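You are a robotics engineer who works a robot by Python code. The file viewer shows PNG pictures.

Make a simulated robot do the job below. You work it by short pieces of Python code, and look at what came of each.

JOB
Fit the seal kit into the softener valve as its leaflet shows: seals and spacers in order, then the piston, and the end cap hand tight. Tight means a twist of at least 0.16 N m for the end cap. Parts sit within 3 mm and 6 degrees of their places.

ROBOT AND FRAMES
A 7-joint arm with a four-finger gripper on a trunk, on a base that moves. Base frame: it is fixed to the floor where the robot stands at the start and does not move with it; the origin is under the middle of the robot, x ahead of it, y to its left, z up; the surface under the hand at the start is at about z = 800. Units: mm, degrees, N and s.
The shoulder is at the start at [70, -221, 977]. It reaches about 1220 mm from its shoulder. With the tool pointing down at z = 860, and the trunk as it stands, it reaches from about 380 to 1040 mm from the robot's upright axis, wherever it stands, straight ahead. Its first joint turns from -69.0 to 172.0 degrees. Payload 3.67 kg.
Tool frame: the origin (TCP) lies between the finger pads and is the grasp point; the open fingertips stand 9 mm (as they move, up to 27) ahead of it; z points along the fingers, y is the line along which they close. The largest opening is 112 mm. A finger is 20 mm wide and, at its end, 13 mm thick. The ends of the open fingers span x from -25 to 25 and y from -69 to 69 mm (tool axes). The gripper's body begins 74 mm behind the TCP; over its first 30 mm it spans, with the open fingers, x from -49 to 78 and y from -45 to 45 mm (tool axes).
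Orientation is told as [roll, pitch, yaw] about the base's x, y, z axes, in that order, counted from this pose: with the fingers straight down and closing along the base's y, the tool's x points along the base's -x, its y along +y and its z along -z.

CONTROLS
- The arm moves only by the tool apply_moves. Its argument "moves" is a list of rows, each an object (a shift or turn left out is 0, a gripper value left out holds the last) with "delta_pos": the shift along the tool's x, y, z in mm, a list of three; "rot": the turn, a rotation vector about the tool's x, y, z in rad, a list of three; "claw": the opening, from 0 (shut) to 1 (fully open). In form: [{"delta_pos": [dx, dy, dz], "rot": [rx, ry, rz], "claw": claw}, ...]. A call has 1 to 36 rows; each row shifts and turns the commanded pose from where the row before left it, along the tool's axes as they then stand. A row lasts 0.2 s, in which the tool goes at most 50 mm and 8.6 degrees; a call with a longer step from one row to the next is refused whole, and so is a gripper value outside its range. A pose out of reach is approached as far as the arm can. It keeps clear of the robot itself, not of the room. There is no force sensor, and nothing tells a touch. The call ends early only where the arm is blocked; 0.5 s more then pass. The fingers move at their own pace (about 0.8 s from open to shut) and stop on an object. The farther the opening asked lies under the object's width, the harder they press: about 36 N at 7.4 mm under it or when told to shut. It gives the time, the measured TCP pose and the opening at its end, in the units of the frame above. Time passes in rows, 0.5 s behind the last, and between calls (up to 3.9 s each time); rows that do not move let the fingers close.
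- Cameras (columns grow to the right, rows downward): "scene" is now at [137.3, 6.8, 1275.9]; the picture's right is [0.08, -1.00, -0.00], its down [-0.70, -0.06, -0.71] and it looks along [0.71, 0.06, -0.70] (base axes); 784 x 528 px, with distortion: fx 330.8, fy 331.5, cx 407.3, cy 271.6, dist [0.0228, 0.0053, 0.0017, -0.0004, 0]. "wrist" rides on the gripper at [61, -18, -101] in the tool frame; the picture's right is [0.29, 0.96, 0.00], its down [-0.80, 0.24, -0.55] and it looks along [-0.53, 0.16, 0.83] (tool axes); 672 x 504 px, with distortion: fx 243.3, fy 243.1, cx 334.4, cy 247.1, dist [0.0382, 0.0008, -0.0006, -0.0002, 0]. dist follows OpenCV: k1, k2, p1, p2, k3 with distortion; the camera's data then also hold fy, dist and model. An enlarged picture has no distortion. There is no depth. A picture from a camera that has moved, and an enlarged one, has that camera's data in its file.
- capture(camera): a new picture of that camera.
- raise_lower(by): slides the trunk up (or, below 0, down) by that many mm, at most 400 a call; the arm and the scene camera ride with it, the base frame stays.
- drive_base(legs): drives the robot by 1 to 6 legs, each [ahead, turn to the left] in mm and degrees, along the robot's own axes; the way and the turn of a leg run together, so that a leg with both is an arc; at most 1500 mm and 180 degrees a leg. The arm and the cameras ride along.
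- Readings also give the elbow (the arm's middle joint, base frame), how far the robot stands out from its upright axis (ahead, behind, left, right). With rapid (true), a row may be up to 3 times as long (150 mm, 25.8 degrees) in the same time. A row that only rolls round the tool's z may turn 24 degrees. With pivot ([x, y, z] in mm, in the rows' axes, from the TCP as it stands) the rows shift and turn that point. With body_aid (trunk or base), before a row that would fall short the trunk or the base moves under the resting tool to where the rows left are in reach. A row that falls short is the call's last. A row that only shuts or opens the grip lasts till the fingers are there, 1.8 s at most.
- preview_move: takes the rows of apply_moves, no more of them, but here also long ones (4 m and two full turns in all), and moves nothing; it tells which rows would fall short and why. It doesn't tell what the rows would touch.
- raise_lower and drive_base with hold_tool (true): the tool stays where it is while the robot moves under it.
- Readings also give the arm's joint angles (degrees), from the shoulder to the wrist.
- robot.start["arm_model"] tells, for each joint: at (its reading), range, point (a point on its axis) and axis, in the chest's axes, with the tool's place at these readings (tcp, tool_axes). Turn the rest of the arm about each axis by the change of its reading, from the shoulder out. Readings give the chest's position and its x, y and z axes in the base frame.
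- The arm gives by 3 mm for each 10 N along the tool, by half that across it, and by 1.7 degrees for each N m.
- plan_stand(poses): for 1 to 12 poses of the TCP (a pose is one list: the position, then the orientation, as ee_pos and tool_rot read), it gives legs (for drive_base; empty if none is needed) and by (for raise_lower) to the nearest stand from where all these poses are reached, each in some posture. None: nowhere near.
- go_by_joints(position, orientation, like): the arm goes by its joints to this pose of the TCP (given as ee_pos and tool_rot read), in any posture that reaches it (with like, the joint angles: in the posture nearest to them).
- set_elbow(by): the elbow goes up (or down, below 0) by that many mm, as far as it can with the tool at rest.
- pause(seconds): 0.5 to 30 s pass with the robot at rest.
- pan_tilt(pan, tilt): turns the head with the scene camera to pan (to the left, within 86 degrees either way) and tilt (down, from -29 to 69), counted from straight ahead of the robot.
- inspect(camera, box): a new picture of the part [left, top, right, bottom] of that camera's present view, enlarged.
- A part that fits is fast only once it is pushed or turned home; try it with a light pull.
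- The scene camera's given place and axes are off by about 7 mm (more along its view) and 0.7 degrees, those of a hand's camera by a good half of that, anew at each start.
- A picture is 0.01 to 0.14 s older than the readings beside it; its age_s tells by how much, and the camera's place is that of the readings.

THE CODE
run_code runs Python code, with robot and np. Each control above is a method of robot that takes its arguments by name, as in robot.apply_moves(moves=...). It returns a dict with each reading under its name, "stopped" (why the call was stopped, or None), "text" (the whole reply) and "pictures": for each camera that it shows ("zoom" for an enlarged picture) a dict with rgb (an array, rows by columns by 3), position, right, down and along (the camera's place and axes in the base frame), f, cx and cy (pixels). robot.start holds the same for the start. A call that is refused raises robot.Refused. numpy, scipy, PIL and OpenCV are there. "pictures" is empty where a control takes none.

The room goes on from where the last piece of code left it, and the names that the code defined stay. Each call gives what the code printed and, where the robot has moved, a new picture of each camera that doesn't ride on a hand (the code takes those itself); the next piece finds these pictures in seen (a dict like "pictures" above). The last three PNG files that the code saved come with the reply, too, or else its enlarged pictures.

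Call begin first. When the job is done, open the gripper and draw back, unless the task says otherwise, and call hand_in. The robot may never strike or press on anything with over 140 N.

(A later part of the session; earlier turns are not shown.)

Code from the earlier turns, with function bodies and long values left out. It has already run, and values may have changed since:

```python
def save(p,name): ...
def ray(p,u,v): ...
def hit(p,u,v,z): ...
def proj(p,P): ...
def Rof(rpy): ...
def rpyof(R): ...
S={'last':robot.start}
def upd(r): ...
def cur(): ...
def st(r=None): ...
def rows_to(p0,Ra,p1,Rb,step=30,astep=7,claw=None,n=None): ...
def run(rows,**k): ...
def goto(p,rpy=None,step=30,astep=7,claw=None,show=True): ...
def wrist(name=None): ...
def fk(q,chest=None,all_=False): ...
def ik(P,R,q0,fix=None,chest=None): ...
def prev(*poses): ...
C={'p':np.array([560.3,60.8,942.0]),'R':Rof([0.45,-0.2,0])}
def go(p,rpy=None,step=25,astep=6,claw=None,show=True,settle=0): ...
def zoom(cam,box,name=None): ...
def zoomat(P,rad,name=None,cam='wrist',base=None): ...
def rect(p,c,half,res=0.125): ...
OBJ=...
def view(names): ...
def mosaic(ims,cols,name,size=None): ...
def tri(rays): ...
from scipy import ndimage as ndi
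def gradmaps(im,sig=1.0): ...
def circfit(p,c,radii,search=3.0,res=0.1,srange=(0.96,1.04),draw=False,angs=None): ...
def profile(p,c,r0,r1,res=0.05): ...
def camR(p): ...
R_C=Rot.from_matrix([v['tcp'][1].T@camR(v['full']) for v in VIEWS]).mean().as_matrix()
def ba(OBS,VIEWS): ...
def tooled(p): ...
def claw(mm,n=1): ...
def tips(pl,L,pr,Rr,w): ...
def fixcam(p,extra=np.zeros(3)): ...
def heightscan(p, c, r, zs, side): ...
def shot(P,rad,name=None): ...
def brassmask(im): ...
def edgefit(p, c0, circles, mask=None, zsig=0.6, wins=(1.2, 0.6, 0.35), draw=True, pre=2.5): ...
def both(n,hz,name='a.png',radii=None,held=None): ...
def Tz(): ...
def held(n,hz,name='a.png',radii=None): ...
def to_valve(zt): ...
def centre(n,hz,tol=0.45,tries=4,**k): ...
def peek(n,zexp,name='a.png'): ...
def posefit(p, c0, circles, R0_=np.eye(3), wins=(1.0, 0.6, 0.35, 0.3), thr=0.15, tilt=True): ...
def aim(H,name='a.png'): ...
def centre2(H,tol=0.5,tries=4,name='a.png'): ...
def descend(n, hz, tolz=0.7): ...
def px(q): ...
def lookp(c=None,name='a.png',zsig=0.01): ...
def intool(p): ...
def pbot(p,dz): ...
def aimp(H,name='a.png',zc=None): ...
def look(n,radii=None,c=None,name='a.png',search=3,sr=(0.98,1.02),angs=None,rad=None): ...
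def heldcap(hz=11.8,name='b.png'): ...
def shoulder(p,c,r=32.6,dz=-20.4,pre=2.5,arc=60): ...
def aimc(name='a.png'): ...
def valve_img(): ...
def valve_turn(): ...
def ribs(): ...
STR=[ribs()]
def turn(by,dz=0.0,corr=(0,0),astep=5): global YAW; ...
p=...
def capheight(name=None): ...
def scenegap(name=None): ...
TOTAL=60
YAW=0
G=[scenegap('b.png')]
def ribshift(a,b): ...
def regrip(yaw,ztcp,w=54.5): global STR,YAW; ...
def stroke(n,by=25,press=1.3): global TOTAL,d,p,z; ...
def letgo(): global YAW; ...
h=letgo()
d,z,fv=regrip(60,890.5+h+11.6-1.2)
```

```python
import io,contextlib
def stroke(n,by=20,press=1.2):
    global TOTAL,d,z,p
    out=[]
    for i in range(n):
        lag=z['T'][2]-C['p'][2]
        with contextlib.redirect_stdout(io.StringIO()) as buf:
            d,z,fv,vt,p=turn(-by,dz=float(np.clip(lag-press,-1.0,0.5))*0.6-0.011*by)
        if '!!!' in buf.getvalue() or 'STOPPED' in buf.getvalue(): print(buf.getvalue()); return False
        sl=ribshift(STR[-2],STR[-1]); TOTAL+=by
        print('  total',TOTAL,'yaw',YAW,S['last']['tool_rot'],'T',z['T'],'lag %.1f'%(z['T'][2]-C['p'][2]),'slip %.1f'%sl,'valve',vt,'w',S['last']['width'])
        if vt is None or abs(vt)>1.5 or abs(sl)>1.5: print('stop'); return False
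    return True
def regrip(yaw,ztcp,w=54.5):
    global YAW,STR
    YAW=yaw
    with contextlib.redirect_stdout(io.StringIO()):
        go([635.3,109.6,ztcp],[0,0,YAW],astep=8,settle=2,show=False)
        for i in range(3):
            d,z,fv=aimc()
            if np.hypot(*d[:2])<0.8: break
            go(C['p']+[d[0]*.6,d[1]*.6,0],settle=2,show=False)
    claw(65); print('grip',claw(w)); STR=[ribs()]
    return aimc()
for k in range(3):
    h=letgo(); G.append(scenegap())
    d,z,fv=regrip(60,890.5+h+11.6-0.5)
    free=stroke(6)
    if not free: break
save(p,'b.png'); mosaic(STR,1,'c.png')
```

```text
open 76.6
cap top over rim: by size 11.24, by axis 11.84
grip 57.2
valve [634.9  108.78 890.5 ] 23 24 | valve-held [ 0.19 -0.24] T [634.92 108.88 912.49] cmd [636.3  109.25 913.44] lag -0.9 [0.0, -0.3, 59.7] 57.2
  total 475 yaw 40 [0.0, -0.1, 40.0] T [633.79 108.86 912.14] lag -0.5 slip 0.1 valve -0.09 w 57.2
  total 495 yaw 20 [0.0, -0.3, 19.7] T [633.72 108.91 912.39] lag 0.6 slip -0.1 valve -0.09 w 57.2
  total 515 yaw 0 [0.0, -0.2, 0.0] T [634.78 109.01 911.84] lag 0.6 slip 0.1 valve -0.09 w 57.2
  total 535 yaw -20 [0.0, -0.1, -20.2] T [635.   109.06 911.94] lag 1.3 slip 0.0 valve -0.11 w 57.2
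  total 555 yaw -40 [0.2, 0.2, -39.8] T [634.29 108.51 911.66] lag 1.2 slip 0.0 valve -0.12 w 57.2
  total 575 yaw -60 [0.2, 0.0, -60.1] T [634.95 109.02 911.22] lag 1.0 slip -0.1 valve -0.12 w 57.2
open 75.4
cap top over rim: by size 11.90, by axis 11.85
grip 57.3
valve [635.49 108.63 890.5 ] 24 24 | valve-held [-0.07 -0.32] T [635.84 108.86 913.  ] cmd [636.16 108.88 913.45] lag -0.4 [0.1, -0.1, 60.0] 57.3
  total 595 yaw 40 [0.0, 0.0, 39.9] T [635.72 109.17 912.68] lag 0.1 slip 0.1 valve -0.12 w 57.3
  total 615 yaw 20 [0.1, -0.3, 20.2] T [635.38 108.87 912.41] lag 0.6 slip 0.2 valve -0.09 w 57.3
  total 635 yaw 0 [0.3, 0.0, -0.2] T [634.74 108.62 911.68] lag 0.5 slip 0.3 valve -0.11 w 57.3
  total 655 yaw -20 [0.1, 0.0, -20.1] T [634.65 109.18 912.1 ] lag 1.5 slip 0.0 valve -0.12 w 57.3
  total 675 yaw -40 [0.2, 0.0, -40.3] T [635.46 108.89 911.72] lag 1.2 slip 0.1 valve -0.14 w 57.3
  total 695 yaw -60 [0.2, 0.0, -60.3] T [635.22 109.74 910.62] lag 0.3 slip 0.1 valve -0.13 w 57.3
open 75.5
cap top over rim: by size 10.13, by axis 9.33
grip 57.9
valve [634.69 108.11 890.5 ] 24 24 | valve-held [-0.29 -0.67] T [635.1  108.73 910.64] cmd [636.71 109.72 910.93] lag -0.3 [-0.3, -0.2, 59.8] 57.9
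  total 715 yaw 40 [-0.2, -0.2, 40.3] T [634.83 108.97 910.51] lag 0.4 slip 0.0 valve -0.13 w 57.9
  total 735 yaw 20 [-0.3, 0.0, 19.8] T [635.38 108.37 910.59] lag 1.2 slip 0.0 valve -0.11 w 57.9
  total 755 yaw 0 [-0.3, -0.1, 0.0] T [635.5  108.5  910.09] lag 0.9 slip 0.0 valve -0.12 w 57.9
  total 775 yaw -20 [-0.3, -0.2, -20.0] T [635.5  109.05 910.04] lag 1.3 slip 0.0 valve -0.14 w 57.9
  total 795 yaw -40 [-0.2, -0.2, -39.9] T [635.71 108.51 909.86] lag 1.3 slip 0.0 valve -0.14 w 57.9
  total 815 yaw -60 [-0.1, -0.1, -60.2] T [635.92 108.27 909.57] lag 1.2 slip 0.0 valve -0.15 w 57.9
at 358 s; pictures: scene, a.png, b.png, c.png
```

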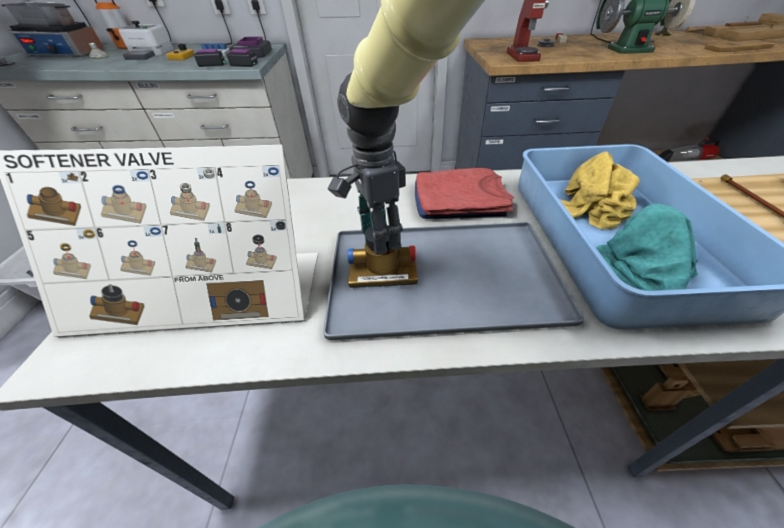

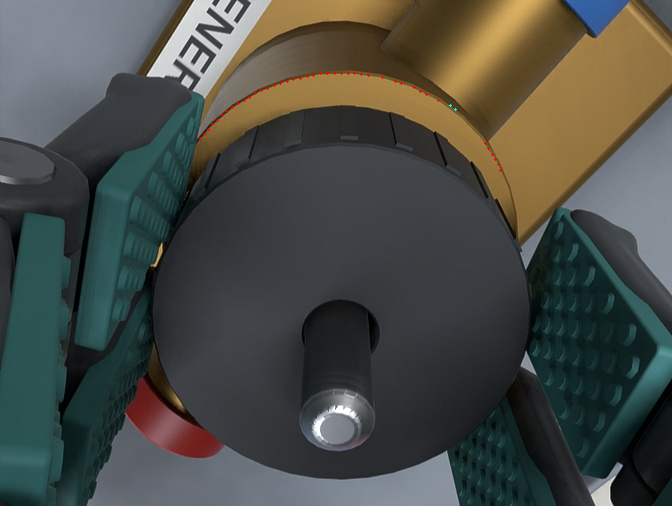

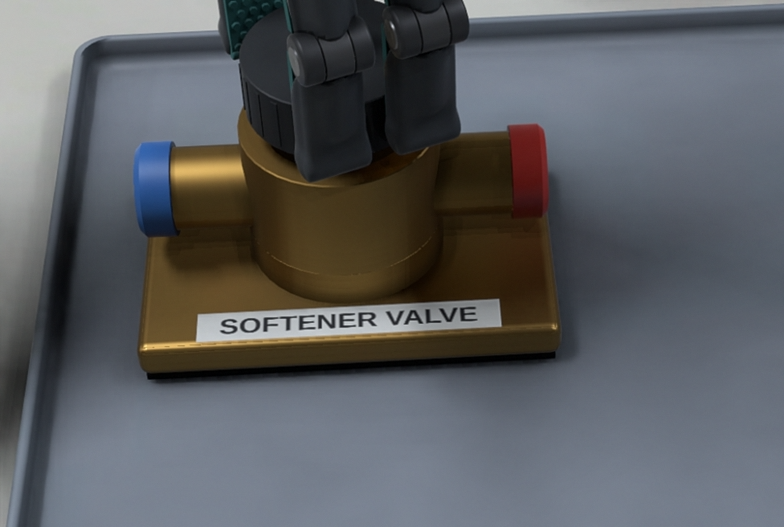

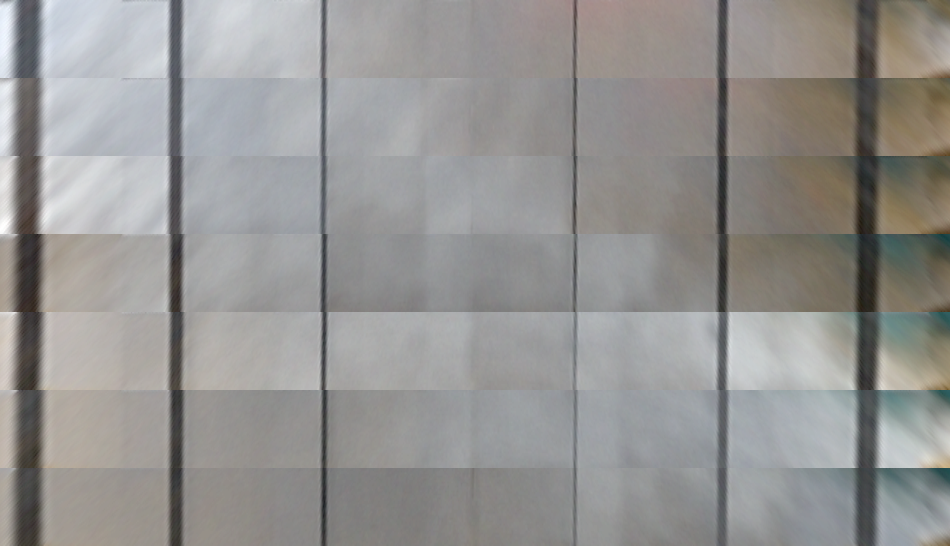

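```python
for k in range(3):
    h=letgo(); G.append(scenegap())
    d,z,fv=regrip(60,890.5+h+11.6-0.3)
    free=stroke(12,by=10)
    if not free: break
save(p,'b.png'); mosaic(STR,1,'c.png',0.7)
```

```text
open 76.4
cap top over rim: by size 9.03, by axis 8.16
grip 57.2
valve [635.36 107.65 890.5 ] 23 23 | valve-held [0.43 0.02] T [635.15 107.57 909.57] cmd [636.7  108.96 909.96] lag -0.4 [-0.1, -0.1, 60.0] 57.2
  total 825 yaw 50 [-0.1, -0.1, 49.9] T [634.52 108.2  910.02] lag 0.8 slip 0.0 valve -0.15 w 57.2
  total 835 yaw 40 [-0.1, -0.1, 40.2] T [635.25 107.8  909.97] lag 1.1 slip -0.1 valve -0.15 w 57.2
  total 845 yaw 30 [0.1, 0.1, 29.9] T [634.7  108.08 910.15] lag 1.4 slip 0.0 valve -0.15 w 57.2
  total 855 yaw 20 [0.0, -0.3, 20.0] T [634.67 108.45 909.09] lag 0.4 slip 0.0 valve -0.14 w 57.2
  total 865 yaw 10 [0.1, 0.1, 10.2] T [633.99 108.47 909.05] lag 0.9 slip 0.0 valve -0.14 w 57.2
  total 875 yaw 0 [0.0, 0.1, 0.0] T [634.52 109.06 908.58] lag 0.7 slip 0.0 valve -0.15 w 57.2
  total 885 yaw -10 [0.3, -0.1, -10.0] T [634.23 108.99 908.64] lag 1.2 slip 0.0 valve -0.16 w 57.2
  total 895 yaw -20 [0.2, 0.1, -20.0] T [634.9  108.5  908.71] lag 1.4 slip 0.0 valve -0.17 w 57.2
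  total 905 yaw -30 [0.0, 0.2, -29.8] T [634.56 108.62 908.33] lag 1.0 slip 0.0 valve -0.17 w 57.2
  total 915 yaw -40 [0.0, -0.2, -40.2] T [634.16 109.14 908.79] lag 1.7 slip 0.0 valve -0.19 w 57.2
  total 925 yaw -50 [0.1, 0.0, -49.8] T [634.23 109.43 908.45] lag 1.2 slip 0.0 valve -0.18 w 57.2
  total 935 yaw -60 [0.1, 0.0, -60.0] T [635.36 109.02 908.15] lag 1.0 slip -0.1 valve -0.19 w 57.2
open 75.5
cap top over rim: by size 7.45, by axis 7.86
grip 57.3
valve [634.71 108.44 890.5 ] 23 23 | valve-held [ 0.35 -0.12] T [634.64 108.47 911.15] cmd [636.48 109.17 909.66] lag 1.5 [0.1, -0.1, 60.1] 57.3
  total 945 yaw 50 [-0.1, 0.1, 49.8] T [634.75 109.   911.41] lag 1.7 slip 0.0 valve -0.19 w 57.3
  total 955 yaw 40 [0.0, 0.0, 40.2] T [634.18 108.56 911.68] lag 1.8 slip 0.0 valve -0.18 w 57.3
  total 965 yaw 30 [-0.1, 0.0, 30.4] T [634.31 108.36 911.32] lag 1.2 slip 0.0 valve -0.17 w 57.3
  total 975 yaw 20 [0.0, 0.0, 20.0] T [634.52 109.06 911.23] lag 1.2 slip 0.0 valve -0.17 w 57.3
  total 985 yaw 10 [-0.1, 0.0, 10.4] T [634.51 108.96 911.32] lag 1.4 slip 0.0 valve -0.17 w 57.3
  total 995 yaw 0 [0.0, 0.0, -0.1] T [634.62 108.91 911.38] lag 1.5 slip 0.0 valve -0.17 w 57.3
  total 1005 yaw -10 [0.0, 0.3, -9.9] T [634.38 109.09 910.87] lag 0.9 slip 0.0 valve -0.18 w 57.3
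  total 1015 yaw -20 [0.0, -0.2, -19.8] T [634.85 109.11 911.09] lag 1.4 slip 0.1 valve -0.2 w 57.3
  total 1025 yaw -30 [0.1, -0.1, -29.9] T [633.97 108.96 910.7 ] lag 1.0 slip 0.0 valve -0.21 w 57.3
  total 1035 yaw -40 [0.2, -0.1, -39.8] T [636.19 109.64 911.47] lag 2.0 slip 0.0 valve -0.21 w 57.3
  total 1045 yaw -50 [0.0, 0.2, -49.9] T [635.77 109.71 910.98] lag 1.3 slip 0.0 valve -0.21 w 57.3
  total 1055 yaw -60 [0.1, -0.3, -59.9] T [635.73 109.33 911.11] lag 1.5 slip 0.0 valve -0.22 w 57.3
open 75.9
cap top over rim: by size 8.03, by axis 6.89
grip 58.1
valve [635.04 108.12 890.5 ] 23 23 | valve-held [ 0.09 -0.35] T [635.15 108.39 910.57] cmd [636.57 109.15 908.69] lag 1.9 [-0.1, -0.2, 59.9] 58.1
  total 1065 yaw 50 [-0.2, -0.3, 50.5] T [635.84 108.16 909.56] lag 0.7 slip -0.1 valve -0.21 w 58.1
  total 1075 yaw 40 [-0.2, -0.2, 40.6] T [635.19 108.91 909.21] lag 0.7 slip 0.0 valve -0.22 w 58.1
  total 1085 yaw 30 [-0.2, -0.1, 30.5] T [634.59 107.91 909.6 ] lag 1.5 slip 2.5 valve -0.23 w 57.7
stop
at 408 s; pictures: scene, a.png, b.png, c.png
```

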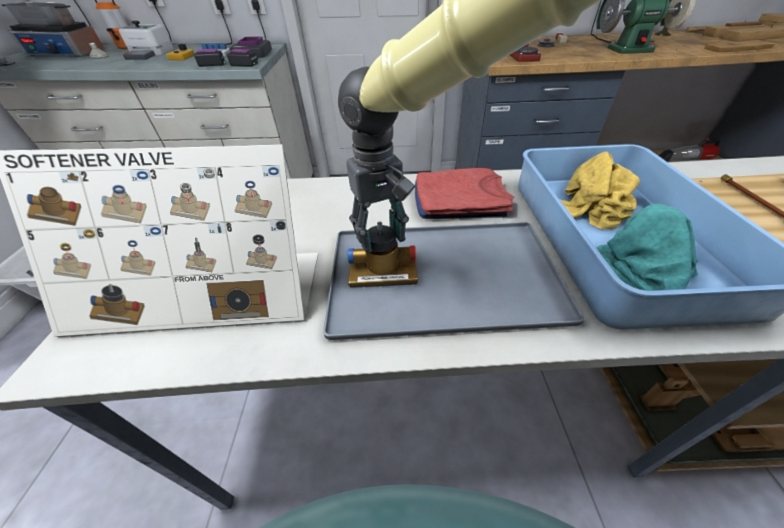

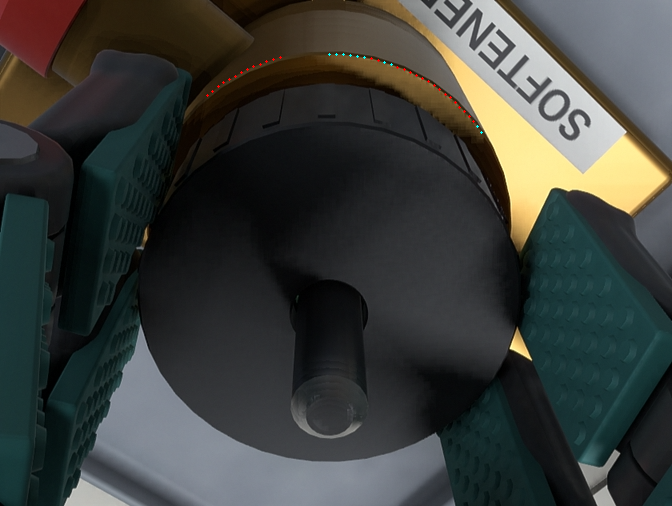

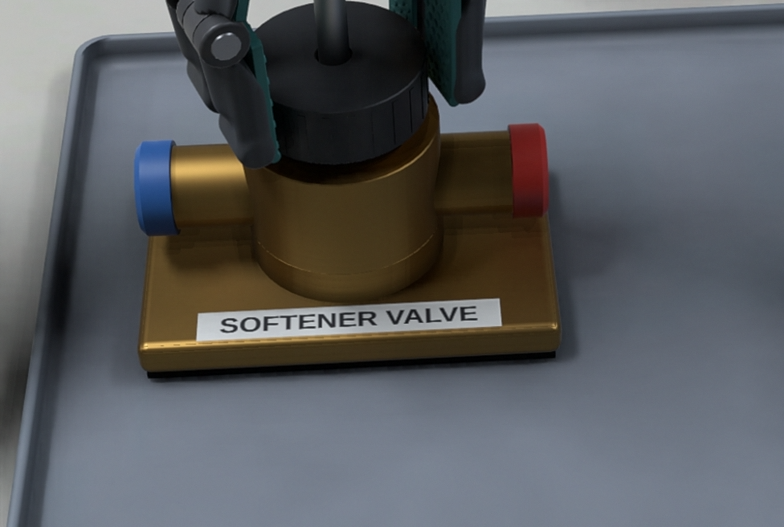

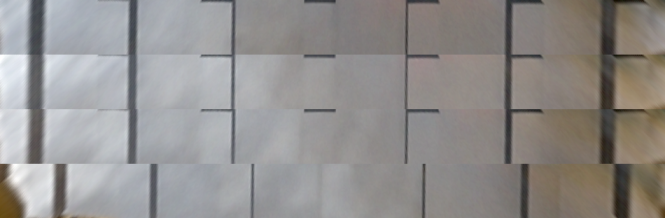

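```python
def creep(n,by=3):
    global YAW,TOTAL,p
    lags=[]
    for i in range(n):
        YAW-=by; TOTAL+=by
        go(C['p'],[0,0,YAW],astep=1.5,settle=2,show=False)
        STR.append(ribs()); sl=ribshift(STR[-2],STR[-1]); vt,cc,p=valve_turn()
        w=wrist(); yc=rpyof(camR(w)@R_C.T)[2]; lag=S['last']['tool_rot'][2]-YAW; lags.append((lag,yc-YAW))
        print('total',TOTAL,'yaw',YAW,'lag %.2f (camera %.2f)'%(lag,yc-YAW),'slip %.1f of %g'%(sl,by),'valve',vt,'w',S['last']['width'],'z',S['last']['ee_pos'][2])
        if vt is None or abs(vt)>2: print('valve stirs'); break
    print('mean lag',np.mean(lags,0))
STR=[ribs()]
creep(5)
mosaic(STR,1,'c.png',0.7); save(p,'b.png')
```

```text
total 1088 yaw 27 lag 0.30 (camera 0.33) slip 2.6 of 3 valve -0.24 w 57.7 z 909.1
total 1091 yaw 24 lag 0.70 (camera 0.67) slip 2.7 of 3 valve -0.25 w 57.2 z 908.3
total 1094 yaw 21 lag 0.80 (camera 0.68) slip 2.9 of 3 valve -0.27 w 57.2 z 908.0
total 1097 yaw 18 lag 0.60 (camera 0.57) slip 2.9 of 3 valve -0.31 w 57.2 z 908.0
total 1100 yaw 15 lag 0.80 (camera 0.77) slip 2.7 of 3 valve -0.33 w 57.7 z 908.2
mean lag [0.64 0.6 ]
at 414 s; pictures: scene, c.png, b.png
```

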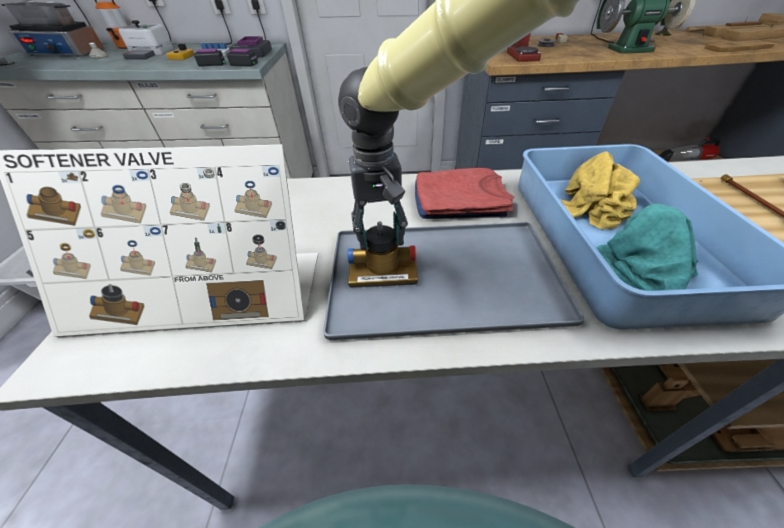

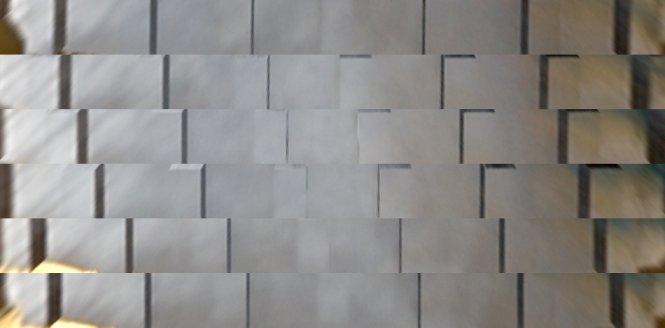

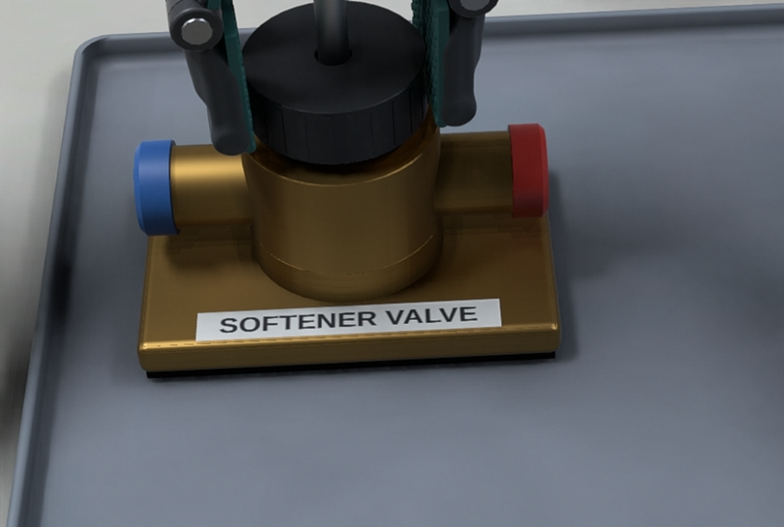

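```python
print(claw(53)); STR=[ribs()]
creep(3,by=2.5)
print('open',claw(78)); r=upd(robot.pause(seconds=1)); print('unloaded yaw lag',r['tool_rot'][2]-YAW)
YAW=0; go([634.8,109.6,C['p'][2]+2],[0,0,0],settle=2); h=capheight()
go(C['p']+[0,0,60],step=12); go([688,127,975],settle=2)
z=shot(np.array(OBJ['valve'])+[0,0,5],55,'a.png')
go([620,-40,1010],settle=2)
G.append(scenegap('b.png')); print(valve_turn()[:2])
zs=zoom('scene',[75,272,160,330],'c.png')
```

```text
57.7
total 1102.5 yaw 12.5 lag 1.60 (camera 1.72) slip 1.4 of 2.5 valve -0.39 w 57.7 z 908.3
total 1105.0 yaw 10.0 lag 1.60 (camera 1.68) slip 2.3 of 2.5 valve -0.43 w 58.0 z 908.3
total 1107.5 yaw 7.5 lag 0.80 (camera 0.88) slip 3.2 of 2.5 valve -0.48 w 58.0 z 908.6
mean lag [1.33 1.43]
open 78.0
unloaded yaw lag 0.09999999999999964
t 419.6 pos [634.5, 107.8, 911.7] rot [-0.1, 0.2, -0.1] w 78.0 stop None q [144.8, 2.5, 43.3, 104.3, -31.3, -54.4, 56.4]
cap top over rim: by size 6.90, by axis 7.24
t 421.1 pos [634.2, 107.0, 970.2] rot [0.0, 0.1, -0.1] w 78.0 stop None q [147.5, 4.6, 45.5, 102.0, -29.8, -60.4, 55.2]
t 422.3 pos [685.7, 126.9, 974.8] rot [-0.1, 0.2, -0.1] w 78.0 stop None q [143.4, 2.1, 45.4, 93.2, -29.8, -63.9, 52.7]
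t 424.5 pos [619.1, -39.8, 1010.6] rot [0.0, 0.1, -0.1] w 78.0 stop None q [154.5, 18.2, 39.7, 110.4, -33.3, -63.9, 49.0]
(-0.52, 0.997)
at 424 s; pictures: scene, a.png, b.png, c.png
```

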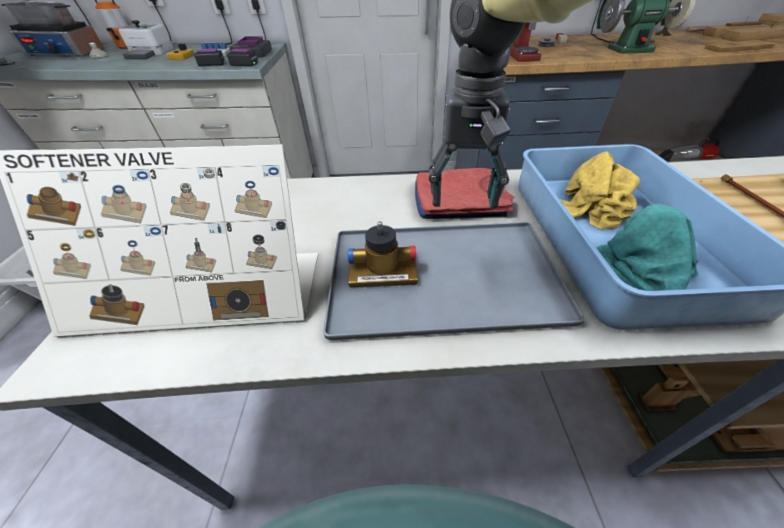

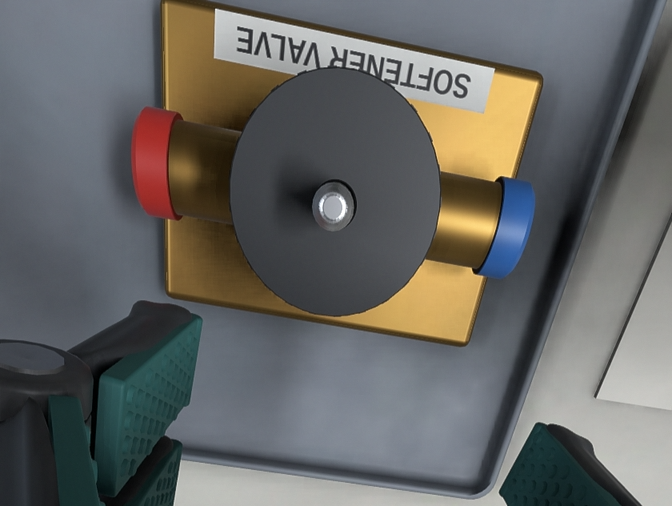

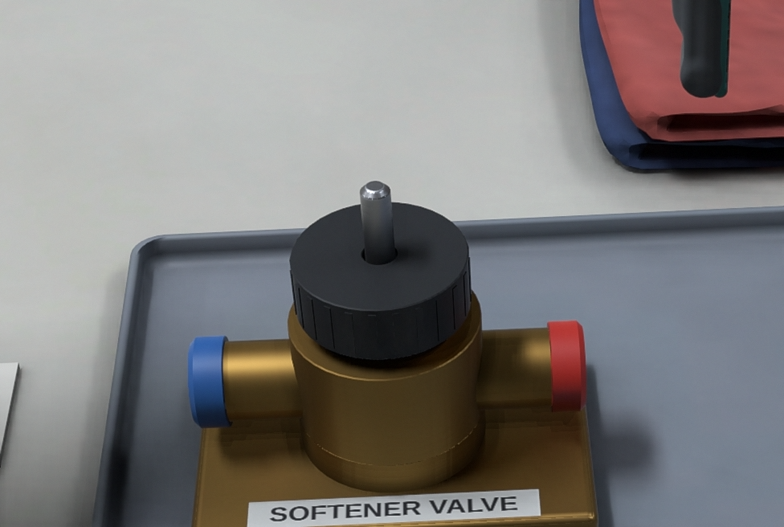

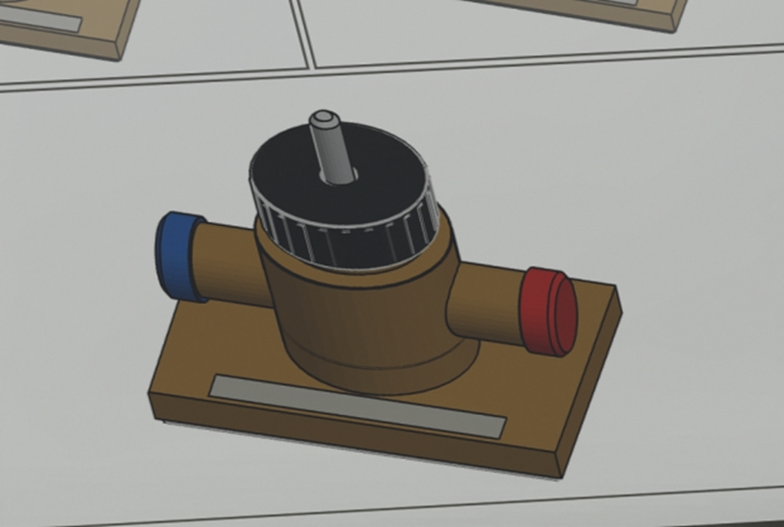

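```python
print(claw(112)); go([600,-130,1040],settle=2)
zs=zoom('scene',[300,160,600,350],'a.png')
```

```text
112.0
t 427.2 pos [598.8, -130.3, 1041.8] rot [0.0, 0.1, -0.1] w 112.0 stop None q [160.2, 26.7, 35.4, 113.8, -35.6, -68.4, 44.8]
at 427 s; pictures: scene, a.png
```

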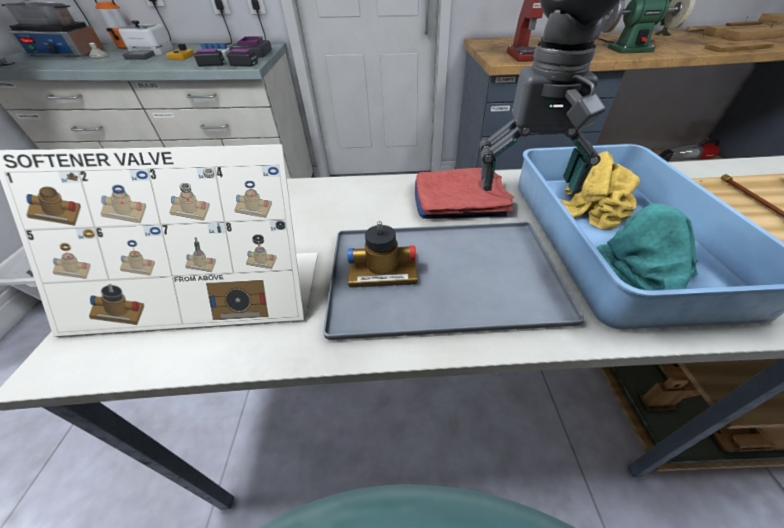

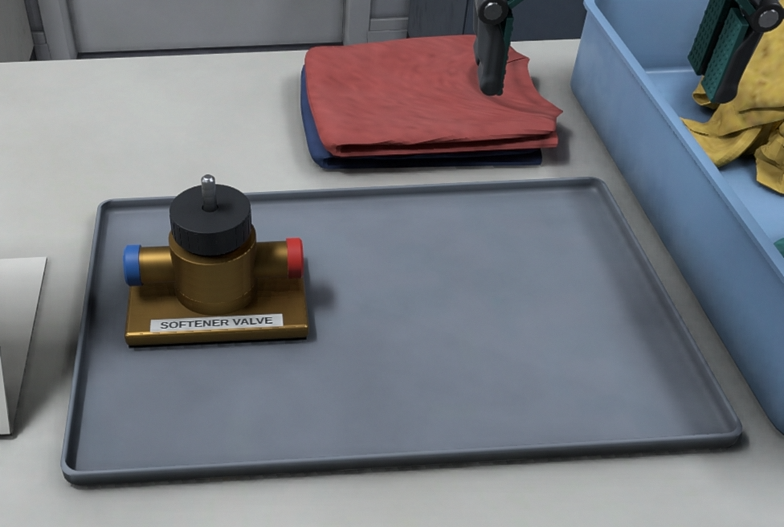

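Request:
hand_in()

```text
Handed in.
```

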